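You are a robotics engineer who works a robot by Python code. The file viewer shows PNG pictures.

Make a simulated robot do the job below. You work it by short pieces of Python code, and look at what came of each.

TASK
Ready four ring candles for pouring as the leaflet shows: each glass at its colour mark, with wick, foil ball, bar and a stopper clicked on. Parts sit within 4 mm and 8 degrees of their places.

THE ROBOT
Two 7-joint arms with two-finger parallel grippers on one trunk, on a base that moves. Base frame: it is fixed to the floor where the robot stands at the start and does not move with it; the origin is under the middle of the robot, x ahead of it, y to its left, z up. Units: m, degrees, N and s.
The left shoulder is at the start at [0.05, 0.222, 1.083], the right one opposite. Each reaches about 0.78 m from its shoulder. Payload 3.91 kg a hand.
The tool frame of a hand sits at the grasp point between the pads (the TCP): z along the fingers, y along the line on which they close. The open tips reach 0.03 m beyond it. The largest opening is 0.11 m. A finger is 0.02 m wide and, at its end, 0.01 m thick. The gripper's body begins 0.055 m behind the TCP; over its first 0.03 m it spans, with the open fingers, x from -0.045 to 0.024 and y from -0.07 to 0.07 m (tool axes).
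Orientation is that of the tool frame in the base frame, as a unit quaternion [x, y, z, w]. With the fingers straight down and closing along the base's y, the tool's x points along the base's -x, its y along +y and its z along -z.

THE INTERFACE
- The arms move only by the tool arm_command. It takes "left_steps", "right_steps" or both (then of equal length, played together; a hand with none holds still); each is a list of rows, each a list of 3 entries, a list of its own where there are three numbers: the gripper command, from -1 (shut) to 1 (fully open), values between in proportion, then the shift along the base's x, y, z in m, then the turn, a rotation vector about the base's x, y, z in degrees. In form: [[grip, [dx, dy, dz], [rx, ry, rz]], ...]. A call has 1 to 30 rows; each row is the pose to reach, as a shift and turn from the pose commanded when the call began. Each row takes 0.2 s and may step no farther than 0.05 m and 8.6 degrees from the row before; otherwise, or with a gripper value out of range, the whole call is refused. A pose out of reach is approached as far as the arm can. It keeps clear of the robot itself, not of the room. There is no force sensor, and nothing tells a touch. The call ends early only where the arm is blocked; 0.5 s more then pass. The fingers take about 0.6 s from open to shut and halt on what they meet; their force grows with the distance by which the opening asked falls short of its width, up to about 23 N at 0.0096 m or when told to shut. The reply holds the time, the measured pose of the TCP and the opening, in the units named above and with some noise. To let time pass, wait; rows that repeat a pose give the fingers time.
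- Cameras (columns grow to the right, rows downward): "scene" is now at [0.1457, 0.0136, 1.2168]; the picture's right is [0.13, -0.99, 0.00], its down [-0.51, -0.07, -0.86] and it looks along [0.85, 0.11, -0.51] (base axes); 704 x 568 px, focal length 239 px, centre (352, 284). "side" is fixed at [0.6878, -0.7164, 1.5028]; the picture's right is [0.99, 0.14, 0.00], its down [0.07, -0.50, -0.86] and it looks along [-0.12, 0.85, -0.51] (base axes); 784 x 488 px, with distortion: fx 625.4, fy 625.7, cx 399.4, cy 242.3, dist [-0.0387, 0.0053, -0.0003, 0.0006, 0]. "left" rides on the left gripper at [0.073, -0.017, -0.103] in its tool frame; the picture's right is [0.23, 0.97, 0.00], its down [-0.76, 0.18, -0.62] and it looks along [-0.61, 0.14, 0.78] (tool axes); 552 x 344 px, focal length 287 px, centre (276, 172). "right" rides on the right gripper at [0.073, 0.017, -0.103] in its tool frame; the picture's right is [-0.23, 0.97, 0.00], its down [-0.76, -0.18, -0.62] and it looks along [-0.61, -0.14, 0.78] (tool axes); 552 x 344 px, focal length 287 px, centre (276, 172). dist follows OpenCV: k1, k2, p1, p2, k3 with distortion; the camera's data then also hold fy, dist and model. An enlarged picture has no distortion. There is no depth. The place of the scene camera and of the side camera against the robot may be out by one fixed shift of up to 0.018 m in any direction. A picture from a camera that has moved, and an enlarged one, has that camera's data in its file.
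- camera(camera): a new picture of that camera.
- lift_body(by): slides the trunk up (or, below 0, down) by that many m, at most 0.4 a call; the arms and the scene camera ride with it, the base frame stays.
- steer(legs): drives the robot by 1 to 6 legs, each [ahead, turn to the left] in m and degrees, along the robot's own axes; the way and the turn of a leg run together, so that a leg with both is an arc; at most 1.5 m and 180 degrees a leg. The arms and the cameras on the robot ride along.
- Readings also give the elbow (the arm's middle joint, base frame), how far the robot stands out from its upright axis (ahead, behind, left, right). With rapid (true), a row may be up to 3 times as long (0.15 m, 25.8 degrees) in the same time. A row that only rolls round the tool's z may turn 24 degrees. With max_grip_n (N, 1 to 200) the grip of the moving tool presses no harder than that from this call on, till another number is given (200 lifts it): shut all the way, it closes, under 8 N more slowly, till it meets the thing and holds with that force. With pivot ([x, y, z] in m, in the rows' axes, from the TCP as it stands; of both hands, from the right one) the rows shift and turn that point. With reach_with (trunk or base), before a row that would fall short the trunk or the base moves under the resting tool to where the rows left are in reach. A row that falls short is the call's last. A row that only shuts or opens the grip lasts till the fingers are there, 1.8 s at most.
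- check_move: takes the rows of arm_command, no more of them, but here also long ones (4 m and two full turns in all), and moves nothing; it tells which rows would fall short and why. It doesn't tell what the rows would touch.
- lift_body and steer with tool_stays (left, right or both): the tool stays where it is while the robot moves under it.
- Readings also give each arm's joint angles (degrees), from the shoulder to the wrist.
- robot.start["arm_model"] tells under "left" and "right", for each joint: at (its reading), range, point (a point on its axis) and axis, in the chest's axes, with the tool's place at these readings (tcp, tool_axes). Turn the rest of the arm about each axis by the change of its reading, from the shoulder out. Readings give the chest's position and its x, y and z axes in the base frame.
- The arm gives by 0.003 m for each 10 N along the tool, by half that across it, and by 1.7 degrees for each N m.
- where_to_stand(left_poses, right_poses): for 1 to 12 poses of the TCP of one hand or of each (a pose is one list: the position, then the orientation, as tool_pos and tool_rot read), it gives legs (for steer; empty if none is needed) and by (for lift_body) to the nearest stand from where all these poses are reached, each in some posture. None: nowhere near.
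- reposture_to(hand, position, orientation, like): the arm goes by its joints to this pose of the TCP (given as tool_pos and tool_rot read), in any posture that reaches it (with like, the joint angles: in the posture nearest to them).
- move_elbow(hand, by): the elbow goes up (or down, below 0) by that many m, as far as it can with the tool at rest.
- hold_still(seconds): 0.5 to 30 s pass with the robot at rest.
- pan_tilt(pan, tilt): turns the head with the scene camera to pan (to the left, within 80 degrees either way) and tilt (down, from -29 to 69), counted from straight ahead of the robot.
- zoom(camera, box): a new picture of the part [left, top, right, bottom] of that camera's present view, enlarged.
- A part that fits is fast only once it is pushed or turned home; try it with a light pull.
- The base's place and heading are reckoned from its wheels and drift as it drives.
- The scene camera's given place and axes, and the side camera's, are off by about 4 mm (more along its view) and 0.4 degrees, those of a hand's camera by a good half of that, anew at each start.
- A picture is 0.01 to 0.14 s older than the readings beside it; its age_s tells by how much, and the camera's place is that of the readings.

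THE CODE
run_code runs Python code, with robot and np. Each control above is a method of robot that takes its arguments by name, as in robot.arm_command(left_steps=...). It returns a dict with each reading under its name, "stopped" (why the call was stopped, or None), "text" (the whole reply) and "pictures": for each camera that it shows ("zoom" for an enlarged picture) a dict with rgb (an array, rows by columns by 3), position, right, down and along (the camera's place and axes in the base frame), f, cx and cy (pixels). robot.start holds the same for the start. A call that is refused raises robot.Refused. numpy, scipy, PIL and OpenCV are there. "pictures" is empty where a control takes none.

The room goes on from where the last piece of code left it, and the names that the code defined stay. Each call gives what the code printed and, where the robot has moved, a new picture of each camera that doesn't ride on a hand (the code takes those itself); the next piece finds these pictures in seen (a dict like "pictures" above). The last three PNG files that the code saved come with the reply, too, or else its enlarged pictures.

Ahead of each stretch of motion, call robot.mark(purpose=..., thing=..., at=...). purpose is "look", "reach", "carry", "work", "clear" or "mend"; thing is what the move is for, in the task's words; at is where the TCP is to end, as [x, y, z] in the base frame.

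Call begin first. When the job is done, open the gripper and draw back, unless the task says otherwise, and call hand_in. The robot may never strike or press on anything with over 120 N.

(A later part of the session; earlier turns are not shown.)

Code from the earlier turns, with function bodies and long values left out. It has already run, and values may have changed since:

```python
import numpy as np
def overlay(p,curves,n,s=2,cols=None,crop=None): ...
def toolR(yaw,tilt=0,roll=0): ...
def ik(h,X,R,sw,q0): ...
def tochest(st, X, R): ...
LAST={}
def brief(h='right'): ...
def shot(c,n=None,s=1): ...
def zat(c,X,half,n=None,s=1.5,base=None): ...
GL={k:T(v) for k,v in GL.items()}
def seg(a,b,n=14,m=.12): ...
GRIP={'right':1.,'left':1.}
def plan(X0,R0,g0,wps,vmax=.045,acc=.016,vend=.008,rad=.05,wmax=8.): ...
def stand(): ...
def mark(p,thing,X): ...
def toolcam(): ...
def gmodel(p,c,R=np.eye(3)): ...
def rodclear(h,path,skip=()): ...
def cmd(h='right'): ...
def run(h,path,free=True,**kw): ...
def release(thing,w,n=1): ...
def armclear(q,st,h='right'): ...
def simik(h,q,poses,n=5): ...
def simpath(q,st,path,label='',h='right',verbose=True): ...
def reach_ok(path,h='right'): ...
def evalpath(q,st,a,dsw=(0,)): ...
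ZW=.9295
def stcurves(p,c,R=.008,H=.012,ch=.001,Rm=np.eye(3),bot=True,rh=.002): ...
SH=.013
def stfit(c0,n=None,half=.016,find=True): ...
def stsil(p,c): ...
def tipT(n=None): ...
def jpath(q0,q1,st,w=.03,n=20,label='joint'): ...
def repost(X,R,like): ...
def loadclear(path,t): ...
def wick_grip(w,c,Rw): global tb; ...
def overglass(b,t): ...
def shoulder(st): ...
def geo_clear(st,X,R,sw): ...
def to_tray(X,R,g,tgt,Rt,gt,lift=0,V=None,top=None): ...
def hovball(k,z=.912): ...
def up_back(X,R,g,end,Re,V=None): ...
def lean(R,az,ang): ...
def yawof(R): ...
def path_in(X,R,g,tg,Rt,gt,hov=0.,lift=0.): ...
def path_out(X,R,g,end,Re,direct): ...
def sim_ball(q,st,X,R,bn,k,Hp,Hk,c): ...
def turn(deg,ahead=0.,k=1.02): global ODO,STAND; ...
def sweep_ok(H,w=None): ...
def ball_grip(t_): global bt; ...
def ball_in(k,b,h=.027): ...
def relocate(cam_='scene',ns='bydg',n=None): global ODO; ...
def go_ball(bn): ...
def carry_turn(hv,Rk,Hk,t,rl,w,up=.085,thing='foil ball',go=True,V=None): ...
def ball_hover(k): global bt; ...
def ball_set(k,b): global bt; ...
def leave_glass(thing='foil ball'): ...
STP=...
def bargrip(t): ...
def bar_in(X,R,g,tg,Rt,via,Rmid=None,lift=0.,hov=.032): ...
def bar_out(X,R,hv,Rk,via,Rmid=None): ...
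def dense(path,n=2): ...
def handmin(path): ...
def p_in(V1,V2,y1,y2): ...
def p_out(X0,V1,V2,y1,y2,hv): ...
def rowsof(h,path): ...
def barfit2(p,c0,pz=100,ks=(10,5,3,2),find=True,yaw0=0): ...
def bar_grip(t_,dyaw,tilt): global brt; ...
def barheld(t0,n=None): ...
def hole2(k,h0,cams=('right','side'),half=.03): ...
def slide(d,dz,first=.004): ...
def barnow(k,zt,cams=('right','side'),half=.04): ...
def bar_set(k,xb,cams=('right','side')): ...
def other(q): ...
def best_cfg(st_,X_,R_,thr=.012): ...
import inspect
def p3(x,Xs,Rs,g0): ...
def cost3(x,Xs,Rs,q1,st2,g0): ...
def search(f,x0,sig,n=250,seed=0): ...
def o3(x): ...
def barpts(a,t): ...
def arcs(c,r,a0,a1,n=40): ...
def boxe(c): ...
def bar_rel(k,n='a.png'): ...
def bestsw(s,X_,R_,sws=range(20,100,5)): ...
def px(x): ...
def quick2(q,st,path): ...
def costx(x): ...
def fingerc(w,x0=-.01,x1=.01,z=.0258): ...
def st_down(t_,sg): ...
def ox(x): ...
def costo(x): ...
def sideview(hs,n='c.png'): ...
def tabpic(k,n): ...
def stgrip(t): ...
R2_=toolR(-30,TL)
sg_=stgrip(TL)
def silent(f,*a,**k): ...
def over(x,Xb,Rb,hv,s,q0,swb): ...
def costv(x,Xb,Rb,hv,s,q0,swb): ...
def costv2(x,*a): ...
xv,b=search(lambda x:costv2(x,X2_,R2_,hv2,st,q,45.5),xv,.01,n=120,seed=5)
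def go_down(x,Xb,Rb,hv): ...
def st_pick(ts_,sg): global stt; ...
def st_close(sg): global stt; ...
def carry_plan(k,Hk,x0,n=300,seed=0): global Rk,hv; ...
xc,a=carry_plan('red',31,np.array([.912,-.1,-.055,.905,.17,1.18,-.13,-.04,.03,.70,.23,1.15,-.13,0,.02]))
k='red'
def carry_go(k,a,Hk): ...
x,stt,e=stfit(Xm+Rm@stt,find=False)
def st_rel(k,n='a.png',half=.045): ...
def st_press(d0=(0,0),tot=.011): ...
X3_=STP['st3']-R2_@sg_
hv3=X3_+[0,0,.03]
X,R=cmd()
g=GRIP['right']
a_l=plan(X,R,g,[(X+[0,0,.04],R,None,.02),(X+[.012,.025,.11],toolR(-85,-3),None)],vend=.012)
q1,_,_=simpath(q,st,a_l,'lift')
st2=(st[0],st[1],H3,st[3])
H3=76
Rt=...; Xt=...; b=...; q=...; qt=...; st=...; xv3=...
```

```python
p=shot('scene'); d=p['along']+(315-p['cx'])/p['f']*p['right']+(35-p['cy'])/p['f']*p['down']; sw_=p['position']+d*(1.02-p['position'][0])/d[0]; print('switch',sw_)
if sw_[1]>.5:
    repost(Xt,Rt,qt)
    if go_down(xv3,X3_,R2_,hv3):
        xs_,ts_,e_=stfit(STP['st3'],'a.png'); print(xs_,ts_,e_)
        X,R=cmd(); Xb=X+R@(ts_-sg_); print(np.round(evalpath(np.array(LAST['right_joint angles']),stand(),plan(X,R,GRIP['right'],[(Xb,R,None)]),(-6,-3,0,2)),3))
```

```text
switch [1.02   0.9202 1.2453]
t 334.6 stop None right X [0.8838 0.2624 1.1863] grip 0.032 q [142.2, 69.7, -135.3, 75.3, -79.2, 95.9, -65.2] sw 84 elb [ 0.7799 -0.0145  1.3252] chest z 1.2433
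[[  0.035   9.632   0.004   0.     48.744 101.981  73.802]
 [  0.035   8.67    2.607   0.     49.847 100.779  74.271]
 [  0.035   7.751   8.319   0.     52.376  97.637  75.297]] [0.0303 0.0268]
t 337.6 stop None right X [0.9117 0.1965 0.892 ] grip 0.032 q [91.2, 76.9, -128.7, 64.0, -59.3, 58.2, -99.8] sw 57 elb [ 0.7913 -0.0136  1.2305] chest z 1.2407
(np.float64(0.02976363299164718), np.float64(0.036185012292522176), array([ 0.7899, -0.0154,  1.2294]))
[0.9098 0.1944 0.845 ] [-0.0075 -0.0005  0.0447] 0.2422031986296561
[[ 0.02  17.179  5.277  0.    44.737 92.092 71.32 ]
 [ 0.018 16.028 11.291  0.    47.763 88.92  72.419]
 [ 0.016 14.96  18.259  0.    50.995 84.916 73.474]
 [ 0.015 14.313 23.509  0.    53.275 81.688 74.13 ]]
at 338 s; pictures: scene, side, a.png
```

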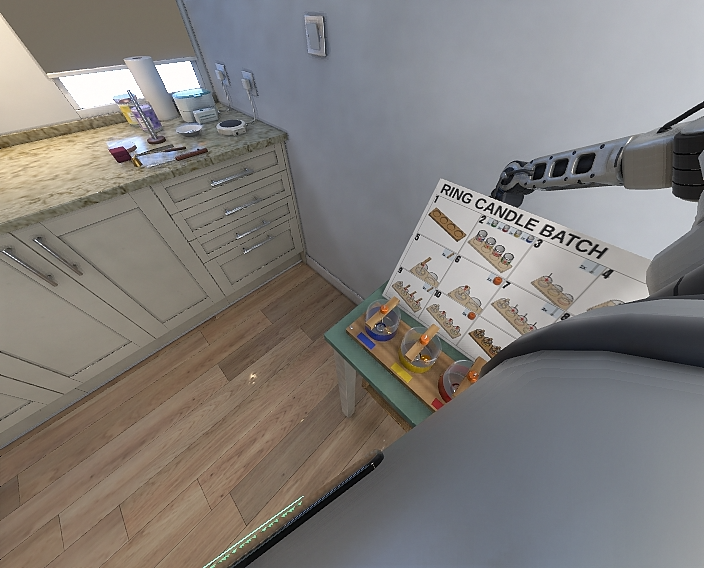

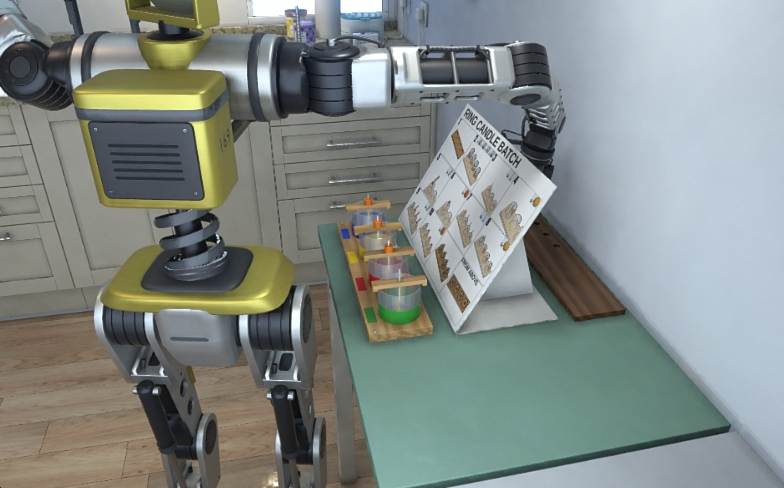

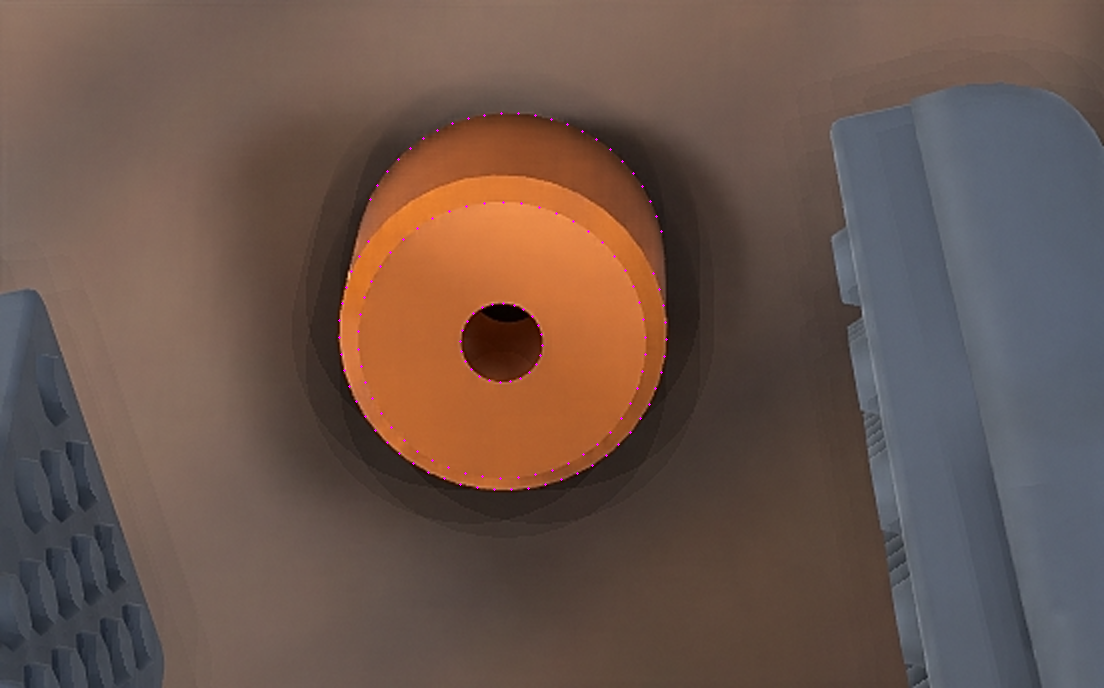

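```python
sg_=np.array([-.0002,0,.0174])
t2=st_down(ts_,sg_)
if t2 is not None: print(st_close(sg_))
print(armclear(LAST['right_joint angles'],stand()))
```

```text
down       n4 arm 0.017(r3) 0.034 hand 0.053 0.027 lim 18(J3 r1) sing 14 err 0.000 sw 51..56 end 51 [  85.   74. -129.   59.  -53.   55. -104.]
t 338.7 stop None right X [0.918  0.1933 0.8637] grip 0.032 q [81.8, 73.9, -123.9, 58.9, -55.2, 55.7, -103.7] sw 53 elb [ 0.7888 -0.0052  1.2158] chest z 1.2396
stopper in tool [-4.1767 -0.8539 23.0054] 0.3782163722652583 err(world) [ 2.1119 -2.2025 -6.2171]
in tool [ 1.5597 -1.4602 17.8275] 0.2451309004001286 [-2.2956 -0.359  -0.113 ]
t 339.4 stop None right X [0.9152 0.1925 0.864 ] grip 0.0147 q [82.2, 74.3, -124.0, 59.9, -55.9, 55.4, -103.0] sw 53 elb [ 0.7884 -0.0032  1.2162] chest z 1.2396
[ 0.4744  0.1539 17.165 ] 0.27762065146072284 [-0.4613  0.4461  0.3492]
True
(np.float64(0.015109826075039787), np.float64(0.034056585281451876), array([ 0.7895, -0.0027,  1.2149]))
at 339 s; pictures: scene, side, b.png, a.png
```

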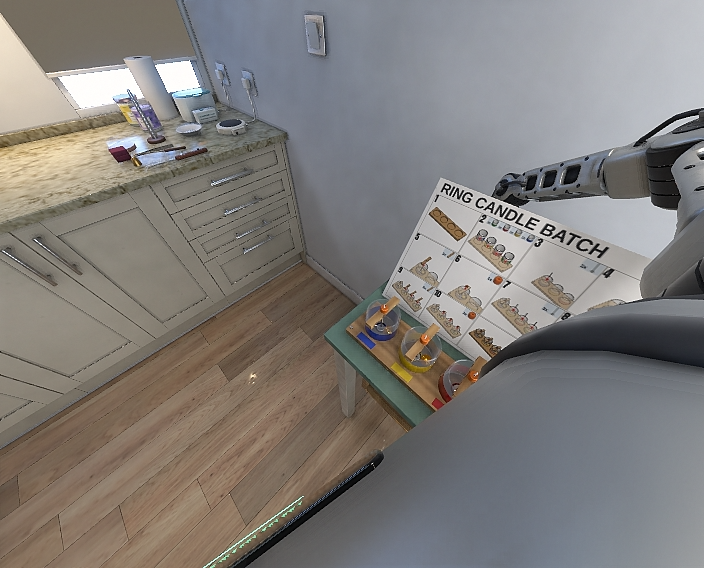

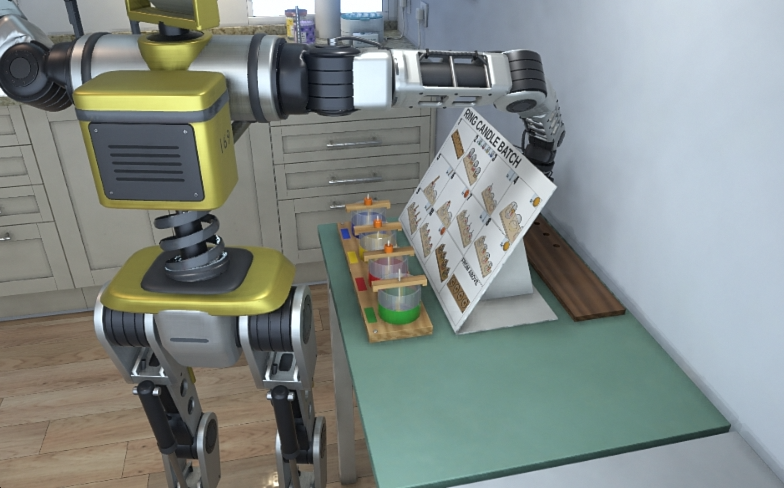

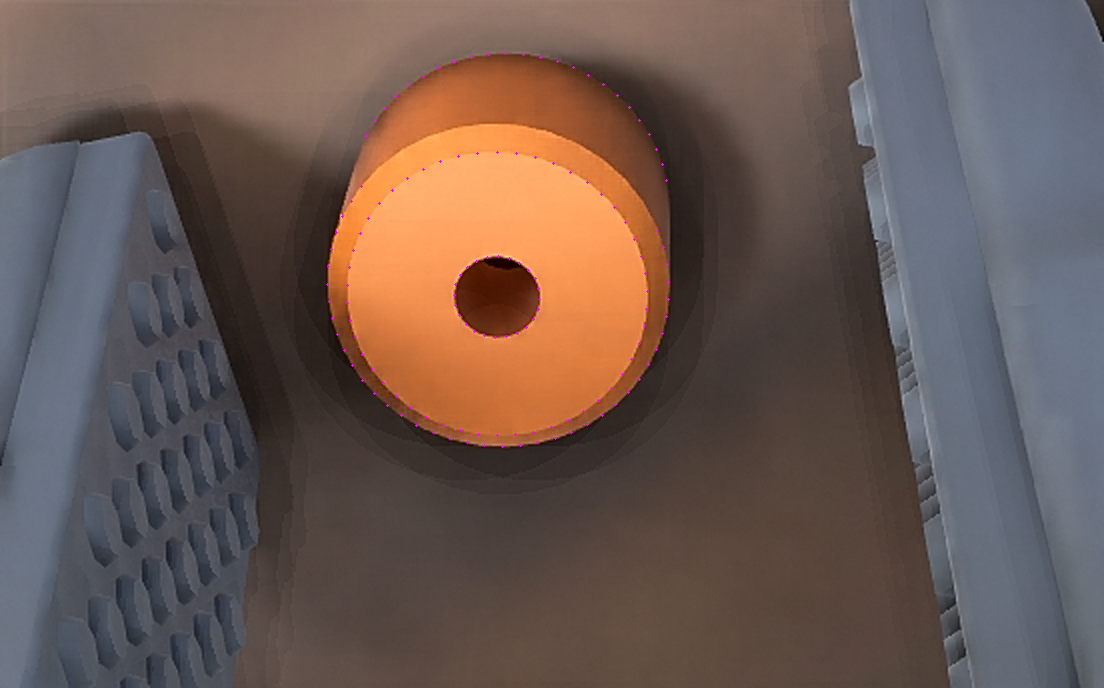

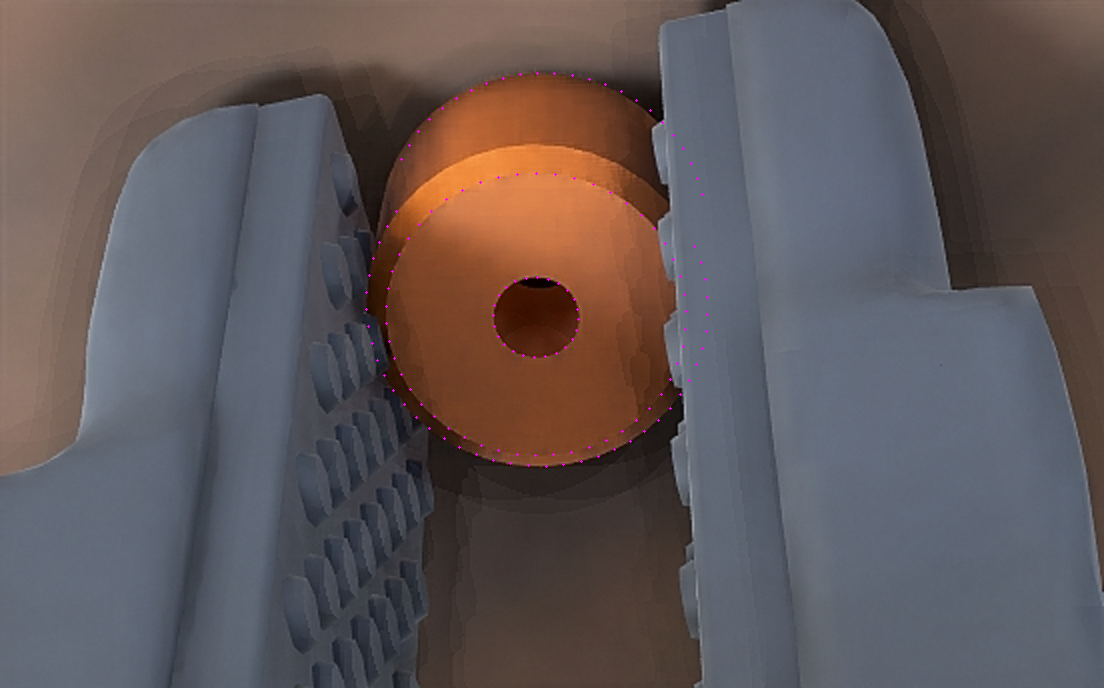

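```python
src=inspect.getsource(carry_plan).replace("def carry_plan(k,Hk,x0,n=300,seed=0):","def carry_plan(k,Hk,x0,n=300,seed=0,yw=-85):").replace("Rz(-85-yawof(R))","Rz(yw-yawof(R))").replace("lean(Rk,-85,5)","lean(Rk,10,5)")
exec(src)
x0=xc.copy(); x0[4]=.24; x0[10]=.25; x0[12]=-.06; x0[6]=-.1
xc3,a=carry_plan('green',25.5,x0,n=350,yw=-55)
```

```text
[ 0.916 -0.09  -0.057  0.9    0.265  1.16  -0.093 -0.092  0.037  0.693  0.256  1.155 -0.097  0.064  0.018] (np.float64(0.8389644368697619), (18, np.float64(0.032139342113128896), array([0.0304, 0.0251]), np.float64(0.0), np.float64(0.008378023927823183), np.float64(0.086), np.float64(3.801651062106856), array([ 107.,   65., -117.,  144.,  -97.,   68.,  -21.]), np.float64(79.04001475995936)))
[0.913 0.194 0.881] -30 [-0.15  0.09 -0.98] [0.056 0.028]
[0.914 0.194 0.915] -30 [-0.15  0.09 -0.98] [0.04  0.028]
[0.915 0.194 0.96 ] -33 [-0.16  0.1  -0.98] [0.03  0.025]
[0.915 0.2   1.004] -36 [-0.16  0.12 -0.98] [0.048 0.025]
[0.911 0.215 1.046] -36 [-0.15  0.14 -0.98] [0.042 0.029]
[0.907 0.233 1.087] -36 [-0.14  0.16 -0.98] [0.064 0.034]
[0.895 0.25  1.126] -36 [-0.13  0.18 -0.97] [0.058 0.048]
[0.861 0.26  1.153] -37 [-0.08  0.15 -0.99] [0.044 0.087]
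[0.817 0.261 1.158] -37 [ 0.01  0.07 -1.  ] [0.039 0.14 ]
[0.772 0.259 1.157] -38 [ 0.09 -0.01 -1.  ] [0.044 0.19 ]
[0.728 0.255 1.15 ] -39 [ 0.18 -0.09 -0.98] [0.067 0.238]
[0.686 0.248 1.136] -37 [ 0.22 -0.12 -0.97] [0.097 0.284]
[0.647 0.24  1.118] -30 [ 0.16 -0.06 -0.99] [0.122 0.324]
[0.612 0.23  1.094] -24 [ 0.09 -0.01 -1.  ] [0.143 0.36 ]
[0.579 0.219 1.068] -17 [ 0.02  0.03 -1.  ] [0.162 0.39 ]
[0.549 0.21  1.045] -12 [-0.05  0.06 -1.  ] [0.18  0.412]
[0.527 0.203 1.028] -7 [-0.1   0.08 -0.99] [0.192 0.424]
[0.514 0.198 1.018] -5 [-0.13  0.09 -0.99] [0.2   0.431]
carry      n18 arm 0.024(r0) 0.032 hand 0.030 0.025 lim 0(J4 r16) sing 4 err 0.008 sw 57..97 end 79 [ 107.   65. -118.  144.  -97.   68.  -21.]
right hand would fall short: row 18 (row 18: joint 4 at its end (1 is at the shoulder); short by 0.017 m and 3.0 degrees; the last pose is in reach with the trunk moved by -0.1 m; with reach_with the robot looks for a place from which the rows are in reach)
[[  0.028   4.496   0.      0.008  72.781 117.521  61.676]
 [  0.026   4.071   0.      0.008  76.112 112.06   63.534]
 [  0.024   3.784   0.      0.008  79.136 106.427  64.97 ]
 [  0.022   3.589   0.      0.008  82.012 100.485  66.074]
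 [  0.02    3.47    0.      0.008  84.799  94.24   66.864]] False
down       n4 arm 0.151(r3) 0.294 hand 0.074 0.349 lim 0(J4 r0) sing 25 err 0.000 sw 74..78 end 74 [  93.   61. -125.  137. -109.   58.  -21.]
at 339 s; pictures: scene, side
```

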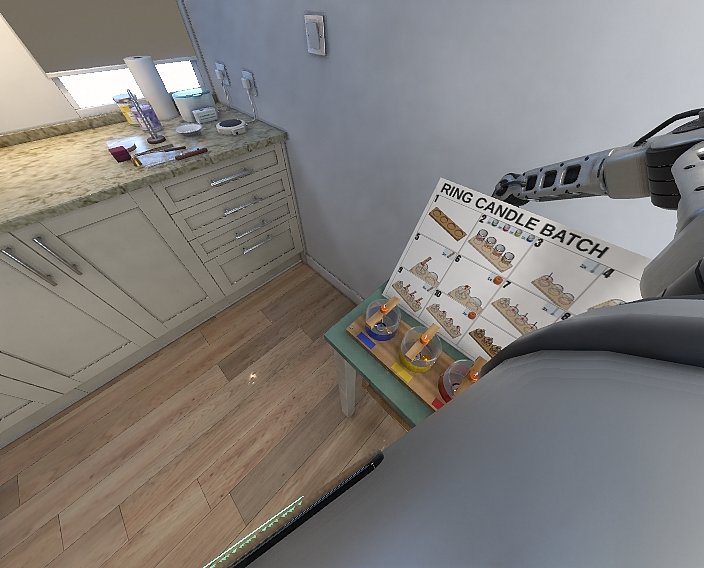

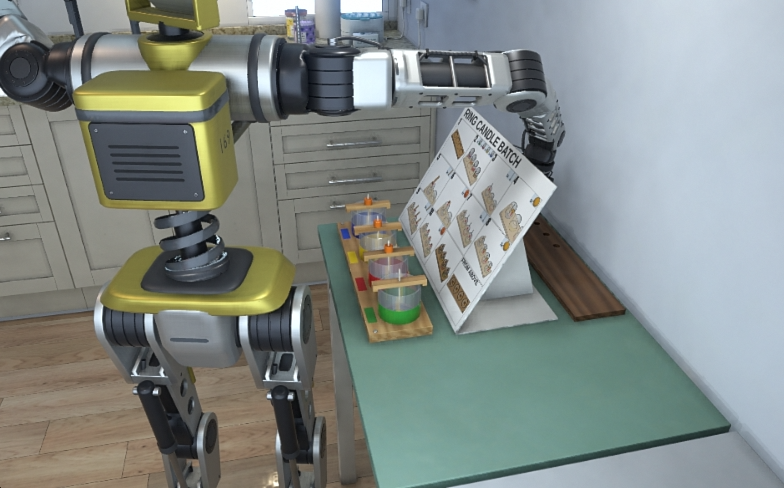

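```python
st=stand(); s=(st[0],st[1],25.5,st[3])
for yw in(-70,-55,-45,-30):
    R_=toolR(yw,-10); print(yw,[round(ik('right',*tochest(s,np.r_[GL['green'][:2],ZW+.022+dz]-R_@stt,R_),78,np.array([90,60,-115,135,-100,65,-20.]))[3],1) for dz in(.02,0,-.033)])
exec(src.replace("hv+[0,0,.05],lean(Rk,10,5)","hv+[.022,.022,.045],lean(Rk,215,5)"))
xc3,a=carry_plan('green',25.5,xc3,n=450,yw=-45,seed=2)
```

```text
-70 [np.float64(143.2), np.float64(141.8), np.float64(138.8)]
-55 [np.float64(141.2), np.float64(139.9), np.float64(137.0)]
-45 [np.float64(140.0), np.float64(138.7), np.float64(135.8)]
-30 [np.float64(138.2), np.float64(136.9), np.float64(134.1)]
[ 0.919 -0.089 -0.054  0.885  0.308  1.158 -0.051 -0.061  0.037  0.686  0.251  1.148 -0.042  0.08   0.028] (np.float64(0.24770901988099367), (18, np.float64(0.032028460008408685), array([0.0309, 0.025 ]), np.float64(9.167654738049663), np.float64(2.740834304925509e-09), np.float64(0.084), np.float64(4.655237008463672), array([ 102.,   58., -113.,  131.,  -82.,   71.,  -40.]), np.float64(78.73055885372929)))
[0.913 0.194 0.881] -30 [-0.15  0.09 -0.98] [0.056 0.028]
[0.914 0.194 0.915] -30 [-0.15  0.09 -0.98] [0.04  0.028]
[0.916 0.194 0.959] -33 [-0.15  0.1  -0.98] [0.031 0.025]
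[0.916 0.203 1.003] -35 [-0.15  0.11 -0.98] [0.046 0.026]
[0.91  0.224 1.042] -31 [-0.13  0.1  -0.99] [0.042 0.036]
[0.902 0.25  1.078] -27 [-0.11  0.09 -0.99] [0.057 0.047]
[0.892 0.275 1.114] -23 [-0.09  0.08 -0.99] [0.056 0.061]
[0.864 0.292 1.144] -20 [-0.06  0.07 -1.  ] [0.042 0.095]
[0.821 0.289 1.154] -19 [ 0.05  0.03 -1.  ] [0.035 0.148]
[0.778 0.277 1.153] -19 [ 0.15 -0.01 -0.99] [0.039 0.199]
[0.735 0.266 1.147] -18 [ 0.25 -0.04 -0.97] [0.062 0.25 ]
[0.693 0.256 1.135] -17 [ 0.35 -0.08 -0.93] [0.092 0.3  ]
[0.652 0.248 1.117] -13 [ 0.26 -0.07 -0.96] [0.119 0.334]
[0.615 0.242 1.093] -8 [ 0.14 -0.06 -0.99] [0.142 0.365]
[0.579 0.238 1.066] -4 [ 0.03 -0.07 -1.  ] [0.162 0.395]
[0.548 0.234 1.041] 0 [-0.07 -0.08 -0.99] [0.181 0.409]
[0.525 0.232 1.024] 2 [-0.14 -0.09 -0.99] [0.194 0.418]
[0.511 0.23  1.013] 4 [-0.18 -0.1  -0.98] [0.197 0.424]
carry      n18 arm 0.024(r0) 0.032 hand 0.031 0.025 lim 9(J6 r11) sing 5 err 0.000 sw 57..91 end 79 [ 101.   58. -112.  131.  -82.   71.  -40.]
[[  0.028   5.501   9.215   0.     70.99  112.953  54.595]
 [  0.026   4.985  12.234   0.     75.114 107.401  56.558]
 [  0.024   4.634   8.952   0.     79.009 101.557  58.064]
 [  0.022   4.396   5.965   0.     82.824  95.326  59.162]
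 [  0.02    4.25    3.149   0.     86.61   88.763  59.84 ]] True
down       n5 arm 0.146(r4) 0.290 hand 0.076 0.328 lim 6(J4 r2) sing 27 err 0.000 sw 76..79 end 76 [  90.   61. -121.  135. -107.   61.  -33.]
at 339 s; pictures: scene, side
```

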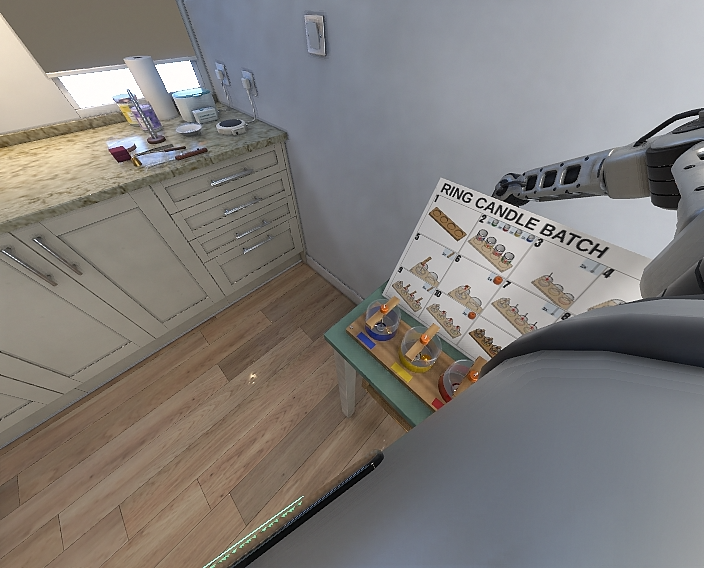

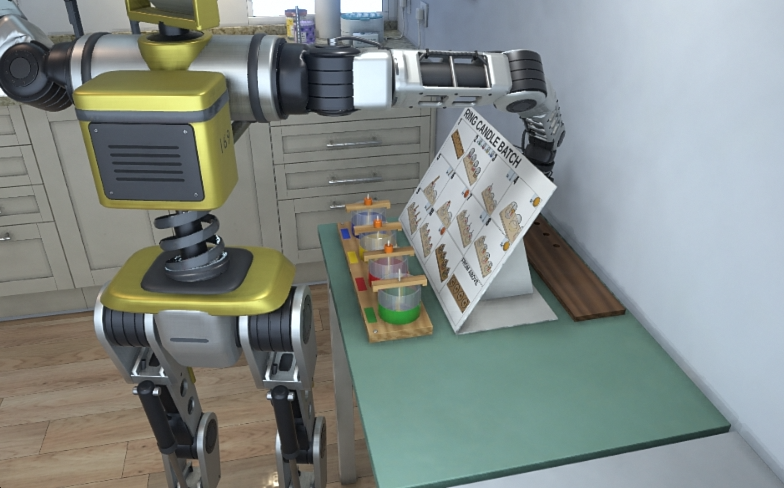

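```python
exec(src.replace("hv+[0,0,.05],lean(Rk,10,5)","hv+[.022,.022,.045],lean(Rk,215,5)").replace("np.array([x[0],X[1],1.0])","np.array([x[0],X[1]+x[15],1.0])"))
xc3,a=carry_plan('green',25.5,np.r_[xc3[:15],.04],n=350,yw=-45,seed=4)
print([round(q_[1]) for q_ in simik('right',np.array(LAST['right_joint angles']),[tochest(stand(),X_,R_) for X_,R_,_ in a])])
```

```text
[ 0.919 -0.091 -0.054  0.874  0.296  1.161 -0.076 -0.055  0.078  0.672  0.265  1.161 -0.028  0.076  0.015  0.03 ] (np.float64(0.1800001310290422), (18, np.float64(0.032337530403393974), array([0.031 , 0.0253]), np.float64(10.803402890094489), np.float64(2.620580844103664e-09), np.float64(0.086), np.float64(8.893190618247601), array([ 102.,   58., -113.,  131.,  -82.,   71.,  -40.]), np.float64(78.44597274132623)))
[0.913 0.194 0.881] -30 [-0.15  0.09 -0.98] [0.056 0.028]
[0.914 0.196 0.914] -30 [-0.15  0.09 -0.98] [0.04  0.028]
[0.916 0.209 0.956] -33 [-0.15  0.1  -0.98] [0.031 0.025]
[0.915 0.225 0.998] -36 [-0.15  0.11 -0.98] [0.044 0.026]
[0.908 0.241 1.039] -35 [-0.09  0.1  -0.99] [0.034 0.041]
[0.897 0.259 1.078] -33 [-0.02  0.1  -0.99] [0.044 0.061]
[0.883 0.276 1.117] -31 [ 0.05  0.1  -0.99] [0.05  0.081]
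[0.853 0.286 1.147] -29 [ 0.11  0.09 -0.99] [0.037 0.117]
[0.811 0.286 1.16 ] -25 [ 0.16  0.05 -0.99] [0.041 0.166]
[0.767 0.28  1.161] -21 [ 0.2   0.01 -0.98] [0.052 0.214]
[0.723 0.273 1.157] -16 [ 0.25 -0.02 -0.97] [0.078 0.263]
[0.681 0.265 1.145] -12 [ 0.3  -0.05 -0.95] [0.109 0.31 ]
[0.641 0.258 1.126] -8 [ 0.21 -0.05 -0.98] [0.135 0.344]
[0.606 0.251 1.1  ] -5 [ 0.11 -0.06 -0.99] [0.155 0.373]
[0.573 0.244 1.07 ] -2 [ 0.01 -0.07 -1.  ] [0.171 0.399]
[0.545 0.237 1.044] 1 [-0.08 -0.08 -0.99] [0.185 0.41 ]
[0.524 0.233 1.025] 3 [-0.14 -0.09 -0.99] [0.195 0.419]
[0.511 0.23  1.013] 4 [-0.18 -0.1  -0.98] [0.197 0.424]
carry      n18 arm 0.024(r0) 0.032 hand 0.031 0.025 lim 11(J6 r11) sing 9 err 0.000 sw 57..92 end 79 [ 102.   58. -113.  131.  -82.   71.  -40.]
[[  0.028  10.459   9.239   0.     70.407 113.685  54.29 ]
 [  0.026   9.537  12.818   0.     74.678 108.019  56.368]
 [  0.024   8.86   10.628   0.     78.668 102.091  57.947]
 [  0.022   8.371   7.531   0.     82.543  95.801  59.094]
 [  0.02    8.045   4.593   0.     86.362  89.201  59.809]] True
down       n5 arm 0.146(r4) 0.290 hand 0.076 0.328 lim 6(J4 r2) sing 28 err 0.000 sw 76..79 end 76 [  91.   61. -122.  135. -107.   60.  -33.]
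[77, 80, 81, 81, 81, 79, 77, 75, 73, 72, 69, 65, 64, 63, 62, 61, 59, 58]
at 339 s; pictures: scene, side
```

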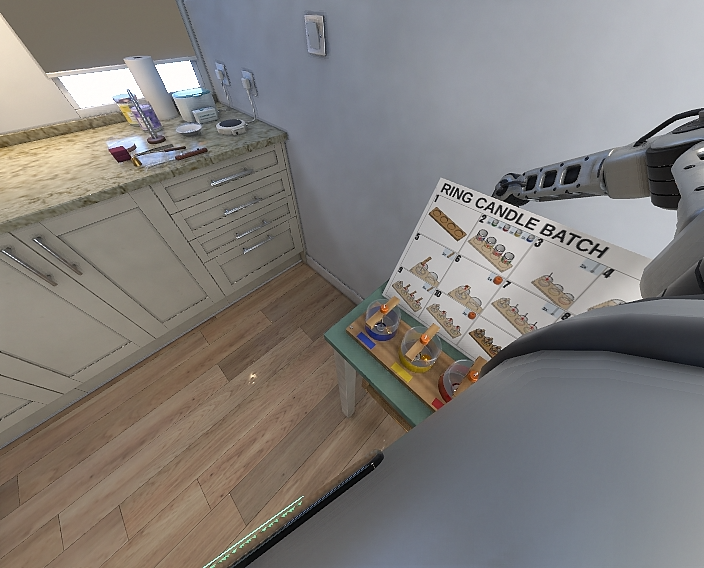

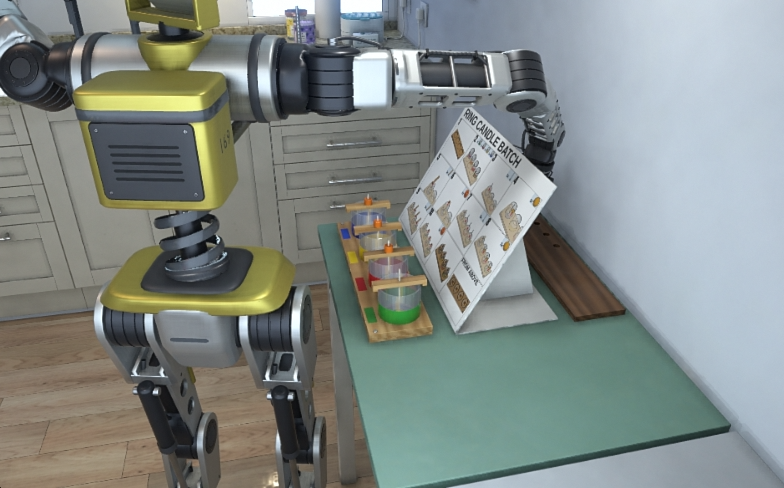

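```python
k='green'
if carry_go(k,a,25.5):
    Xm,Rm=toolcam(); x,stt,e=stfit(Xm+Rm@stt,find=False); print(stt*1000,e,(x-GL[k])*1000)
    hs=st_rel(k)
    Xm,Rm=toolcam(); cam_=shot('right')['position']; ray=(cam_-hs)/(cam_-hs)[2]; ht=hs+ray*.0014; print('corrected',(ht-GL[k])*1000)
    ps=zat('side',hs-[0,0,.015],.02); overlay(ps,stsil(ps,ht)+[seg(GL[k]+[0,0,.08],np.r_[GL[k][:2],ZW],10,0)],'c.png',1.5)
    pc=zat('scene',hs-[0,0,.015],.03); overlay(pc,stcurves(pc,ht,.008,SH)+gmodel(pc,GL[k])+[seg(GL[k]+[0,0,.08],np.r_[GL[k][:2],ZW],10,0)],'b.png',1.5)
```

```text
t 343.5 stop None right X [0.5127 0.2307 1.0144] grip 0.0147 q [98.1, 58.6, -108.9, 130.6, -83.1, 73.0, -40.5] sw 81 elb [0.7743 0.0798 1.2609] chest z 1.2424
sweep [0.09  0.318 0.103 0.171 0.054]
turned -49.7 None stand [ 0.2649 -0.0129 24.4561  1.2419]
{'b': 0.16, 'y': 0.54, 'd': 0.2, 'g': 0.25}
{'b': 0.13, 'y': 0.47, 'd': 0.16, 'g': 0.13}
odo [ 6.0574 -2.4615 -0.464  18.8762] rms 0.22459432343936125 stand [ 0.266  -0.0103 24.6507  1.2419]
t 346.2 stop None right X [ 0.6105 -0.0456  1.0133] grip 0.0147 q [97.9, 58.7, -108.7, 130.7, -83.3, 72.9, -40.3] sw 81 elb [ 0.6602 -0.3424  1.2594] chest z 1.2424
hover      n5 arm 0.158(r0) 0.294 hand 0.092 0.326 lim 5(J4 r2) sing 26 err 0.000 sw 80..81 end 80 [  92.   63. -115.  138. -101.   66.  -35.]
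t 347.5 stop None right X [ 0.5869 -0.0651  0.9708] grip 0.0147 q [91.4, 63.5, -113.6, 138.0, -100.3, 66.3, -35.7] sw 80 elb [ 0.648  -0.3638  1.239 ] chest z 1.2424
[ 0.4858  0.1082 17.3785] 0.30507101111884993 [  0.5328   1.3922 120.9358]
shift [ 0.1055  0.1799 -0.2341] 0.2522808939718646 stopper [  0.4272   1.2123 121.1699]
corrected [  0.1929   1.7077 122.5699]
at 348 s; pictures: scene, side, a.png, c.png, b.png
```

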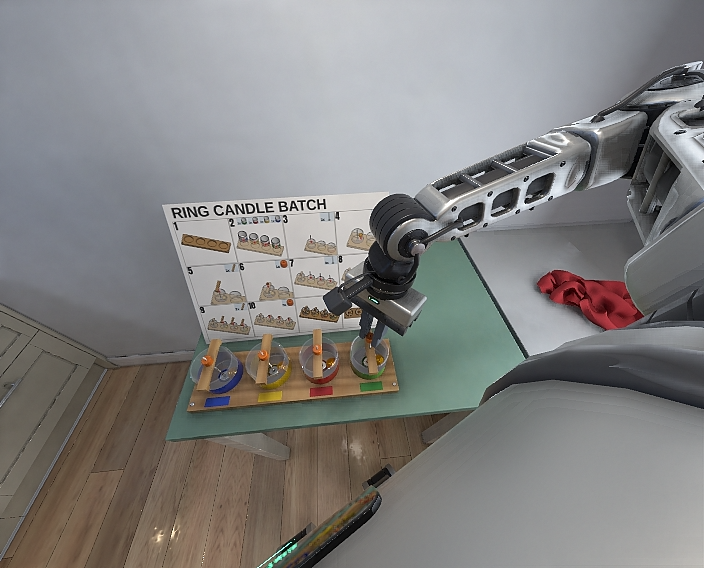

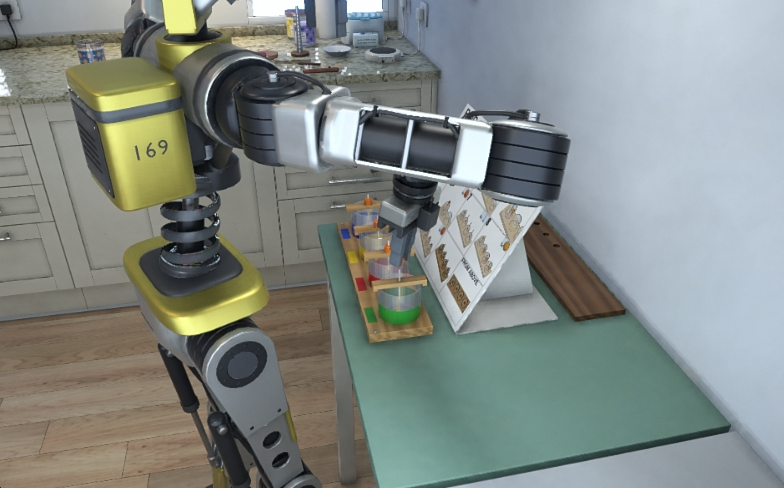

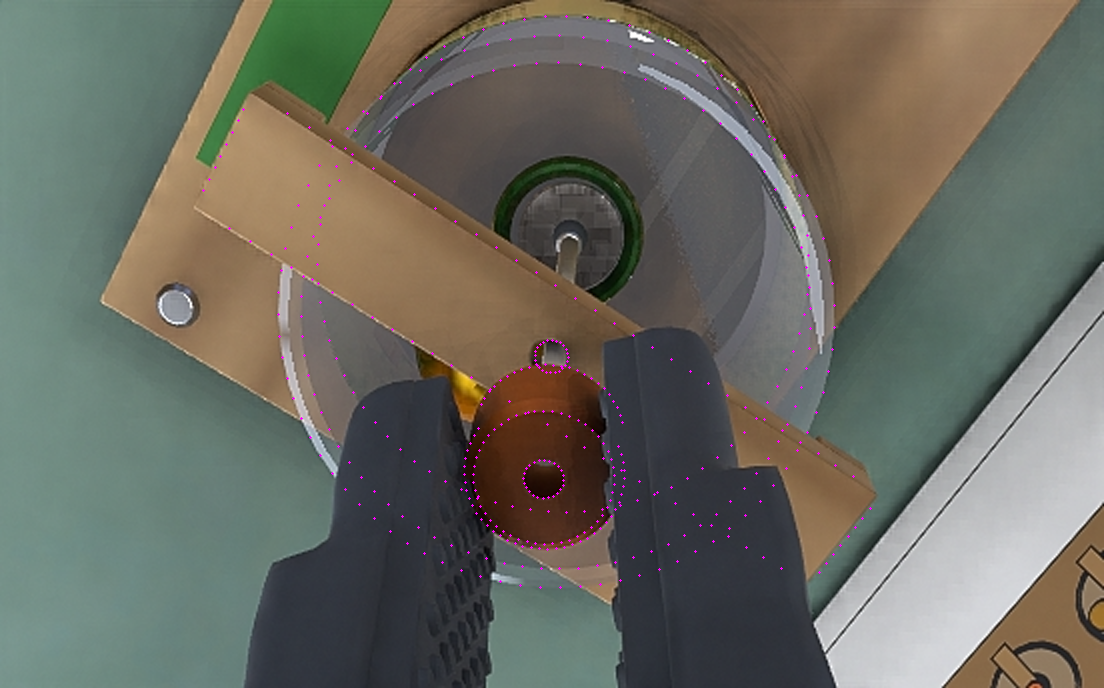

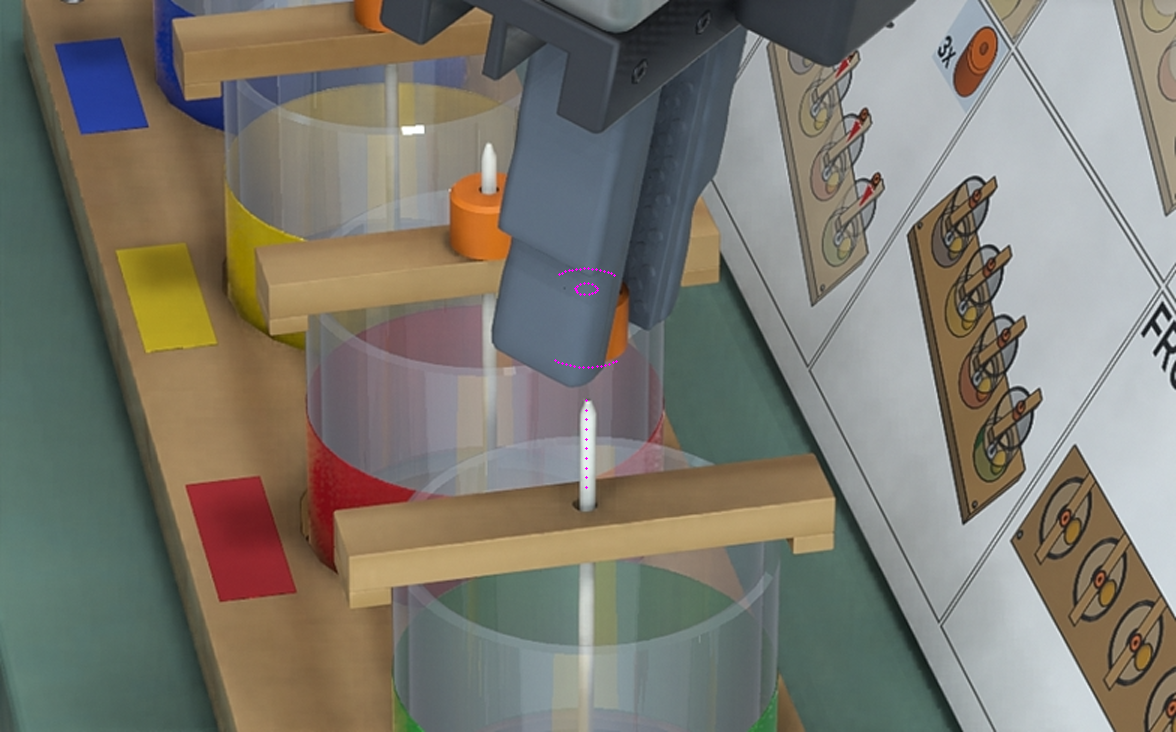

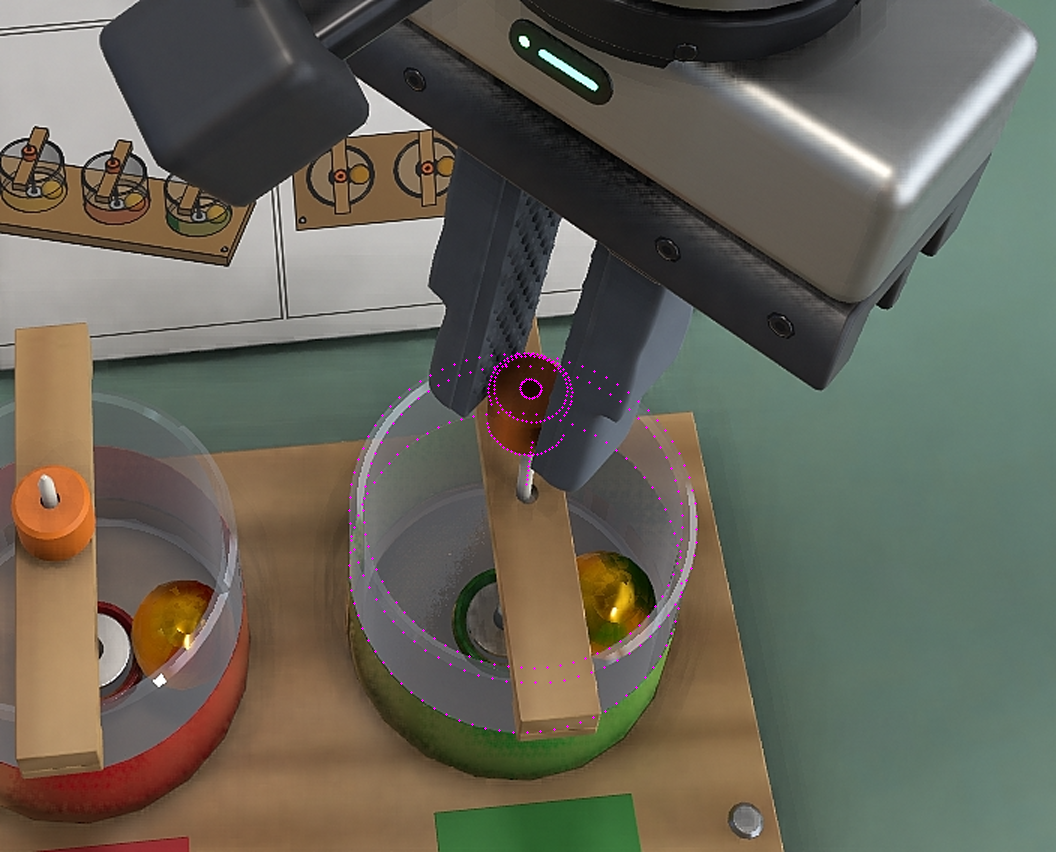

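```python
slide([0,-.0015],-.0275)
Xm,Rm=toolcam(); x,stt,e=stfit(Xm+Rm@stt,find=False); print(stt*1000,e)
def st_true(k):
    hs=st_rel(k); cam_=shot('right')['position']; ht=hs+(cam_-hs)/(cam_-hs)[2]*.0014; print('corrected',(ht-GL[k])*1000)
    ps=zat('side',GL[k]+[0,0,.08],.02); overlay(ps,stsil(ps,ht),'c.png',1.5)
    pc=zat('scene',GL[k]+[0,0,.08],.03); overlay(pc,stcurves(pc,ht,.008,SH)+gmodel(pc,GL[k]),'b.png',1.5); return ht
ht=st_true(k)
```

```text
t 349.0 stop None right X [ 0.5877 -0.067   0.9437] grip 0.0147 q [87.3, 62.4, -115.4, 135.8, -105.2, 63.5, -35.5] sw 79 elb [ 0.6491 -0.3588  1.226 ] chest z 1.2424
[ 0.4176  0.084  17.5014] 0.29477535996506904
shift [-0.8707  0.1908  0.5476] 0.24411564582471118 stopper [ 0.7832 -0.2674 94.7373]
corrected [ 0.5401  0.2246 96.1373]
at 349 s; pictures: scene, side, a.png, c.png, b.png
```

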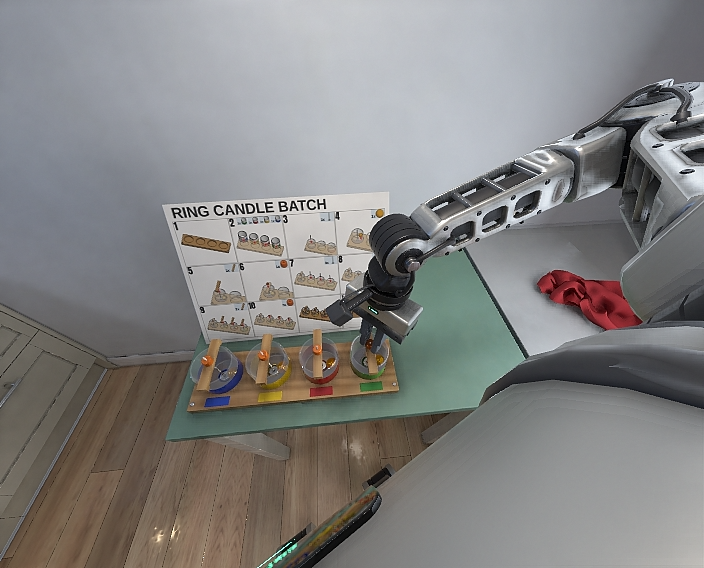

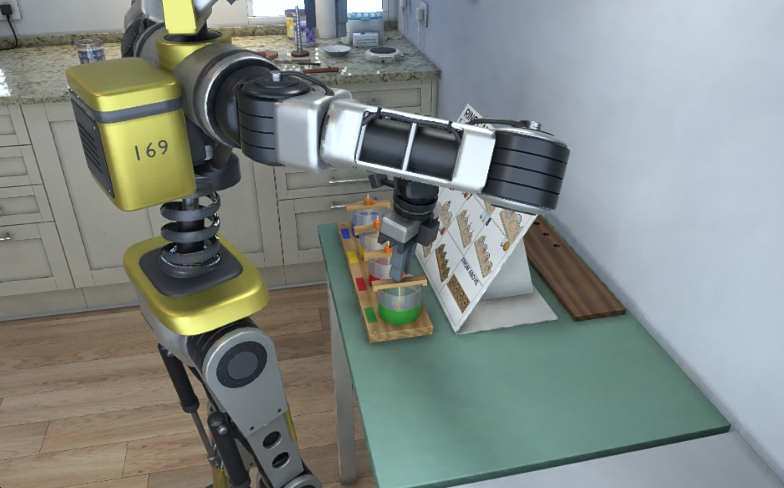

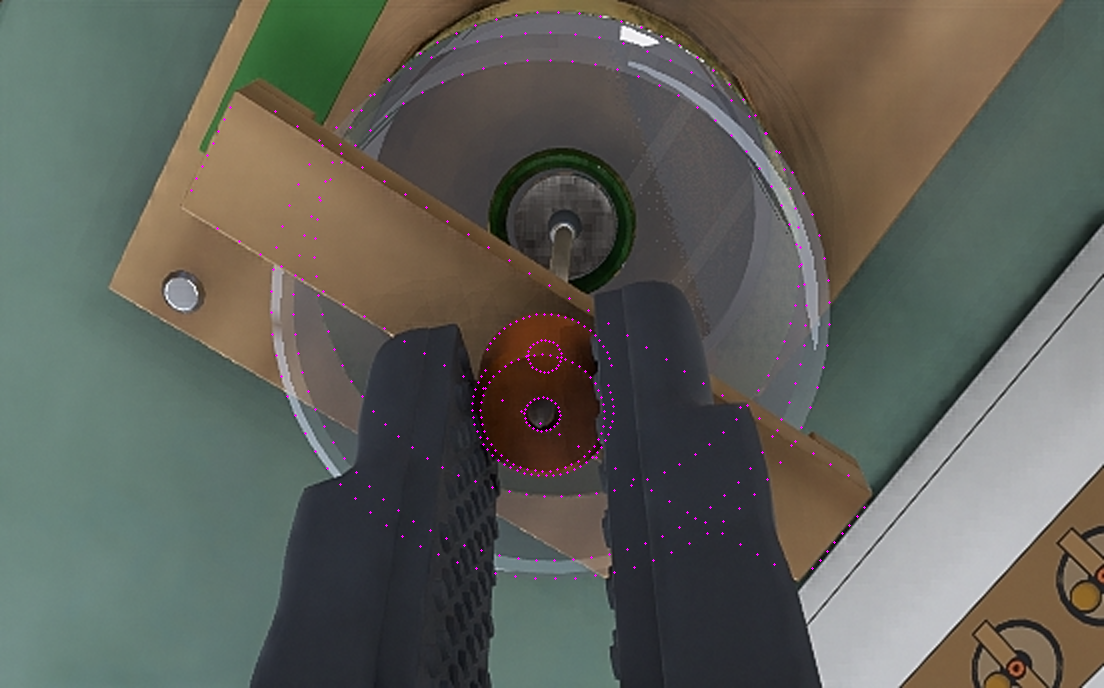

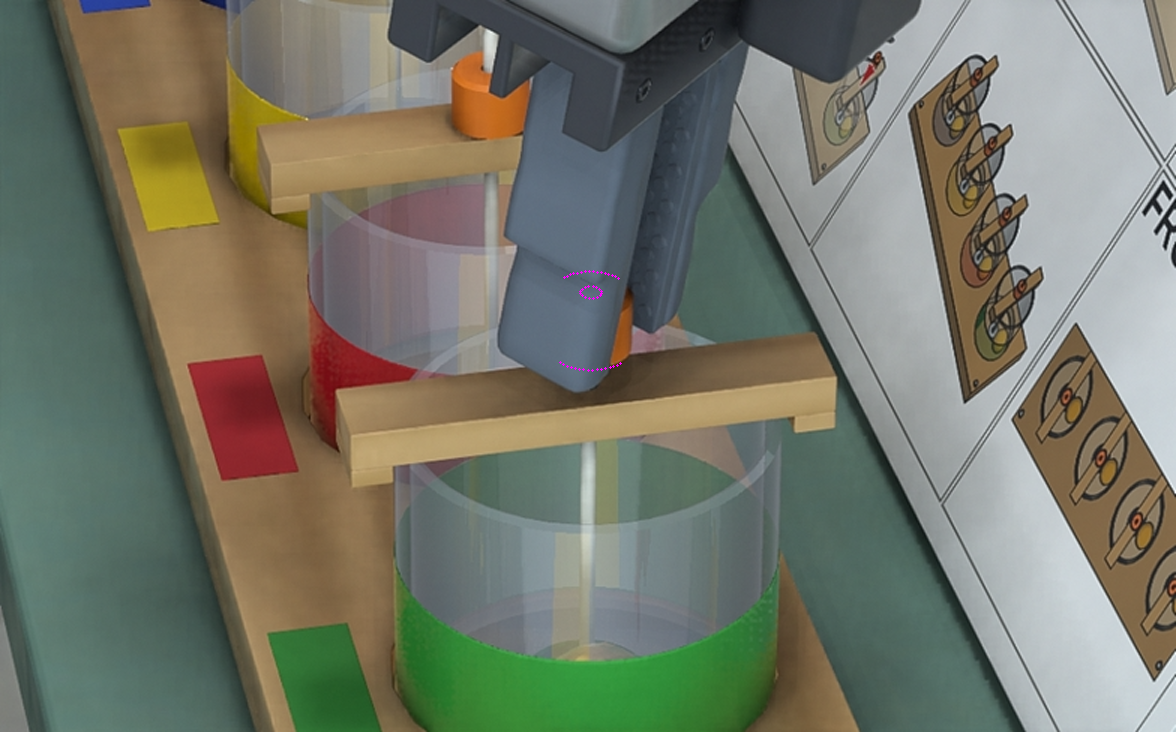

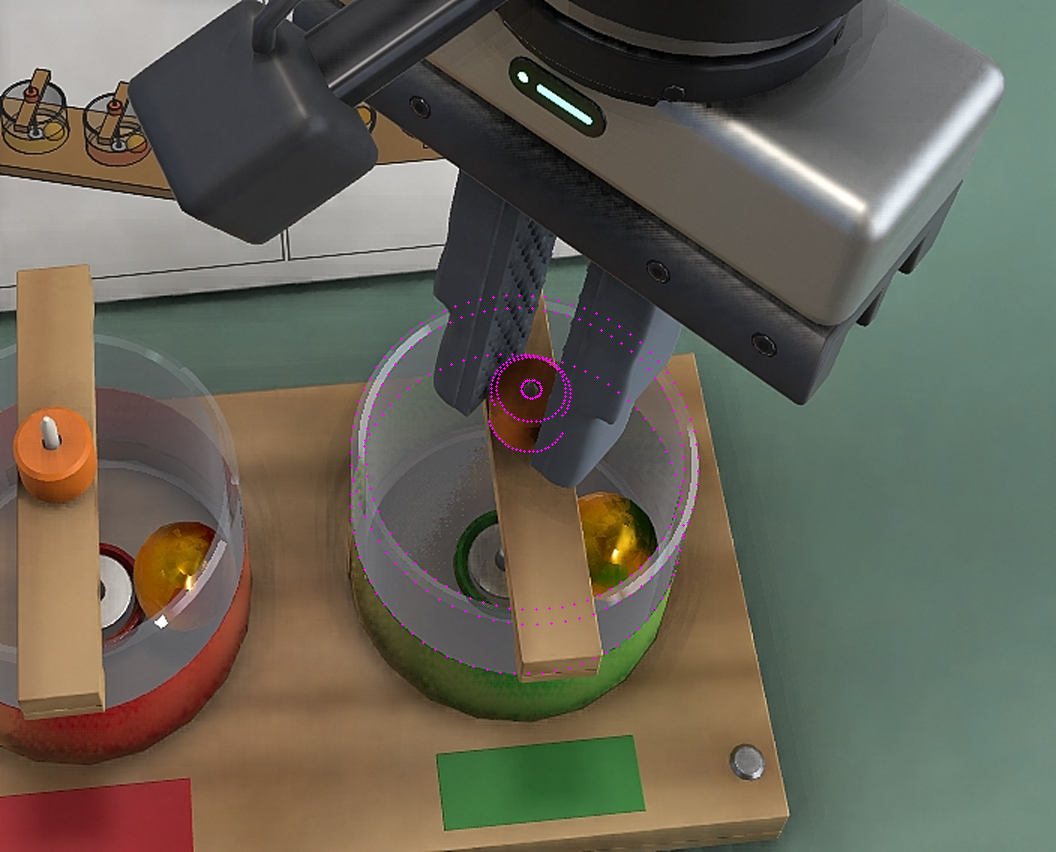

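```python
st_press((-.0005,-.0003),.012); ht=st_true(k); tipT('a.png')
```

```text
t 350.0 stop None right X [ 0.5862 -0.0678  0.9353] grip 0.0146 q [85.8, 62.3, -115.9, 135.3, -107.1, 62.4, -35.4] sw 79 elb [ 0.6486 -0.3604  1.2203] chest z 1.2427
in tool [ 0.358   0.0095 17.1703] 0.24439055469125937
shift [-1.1464  0.2076  0.7538] 0.2546693648338007 stopper [-0.3285 -0.7461 86.8086]
corrected [-0.5775 -0.2604 88.2086]
at 350 s; pictures: scene, side, c.png, b.png, a.png
```

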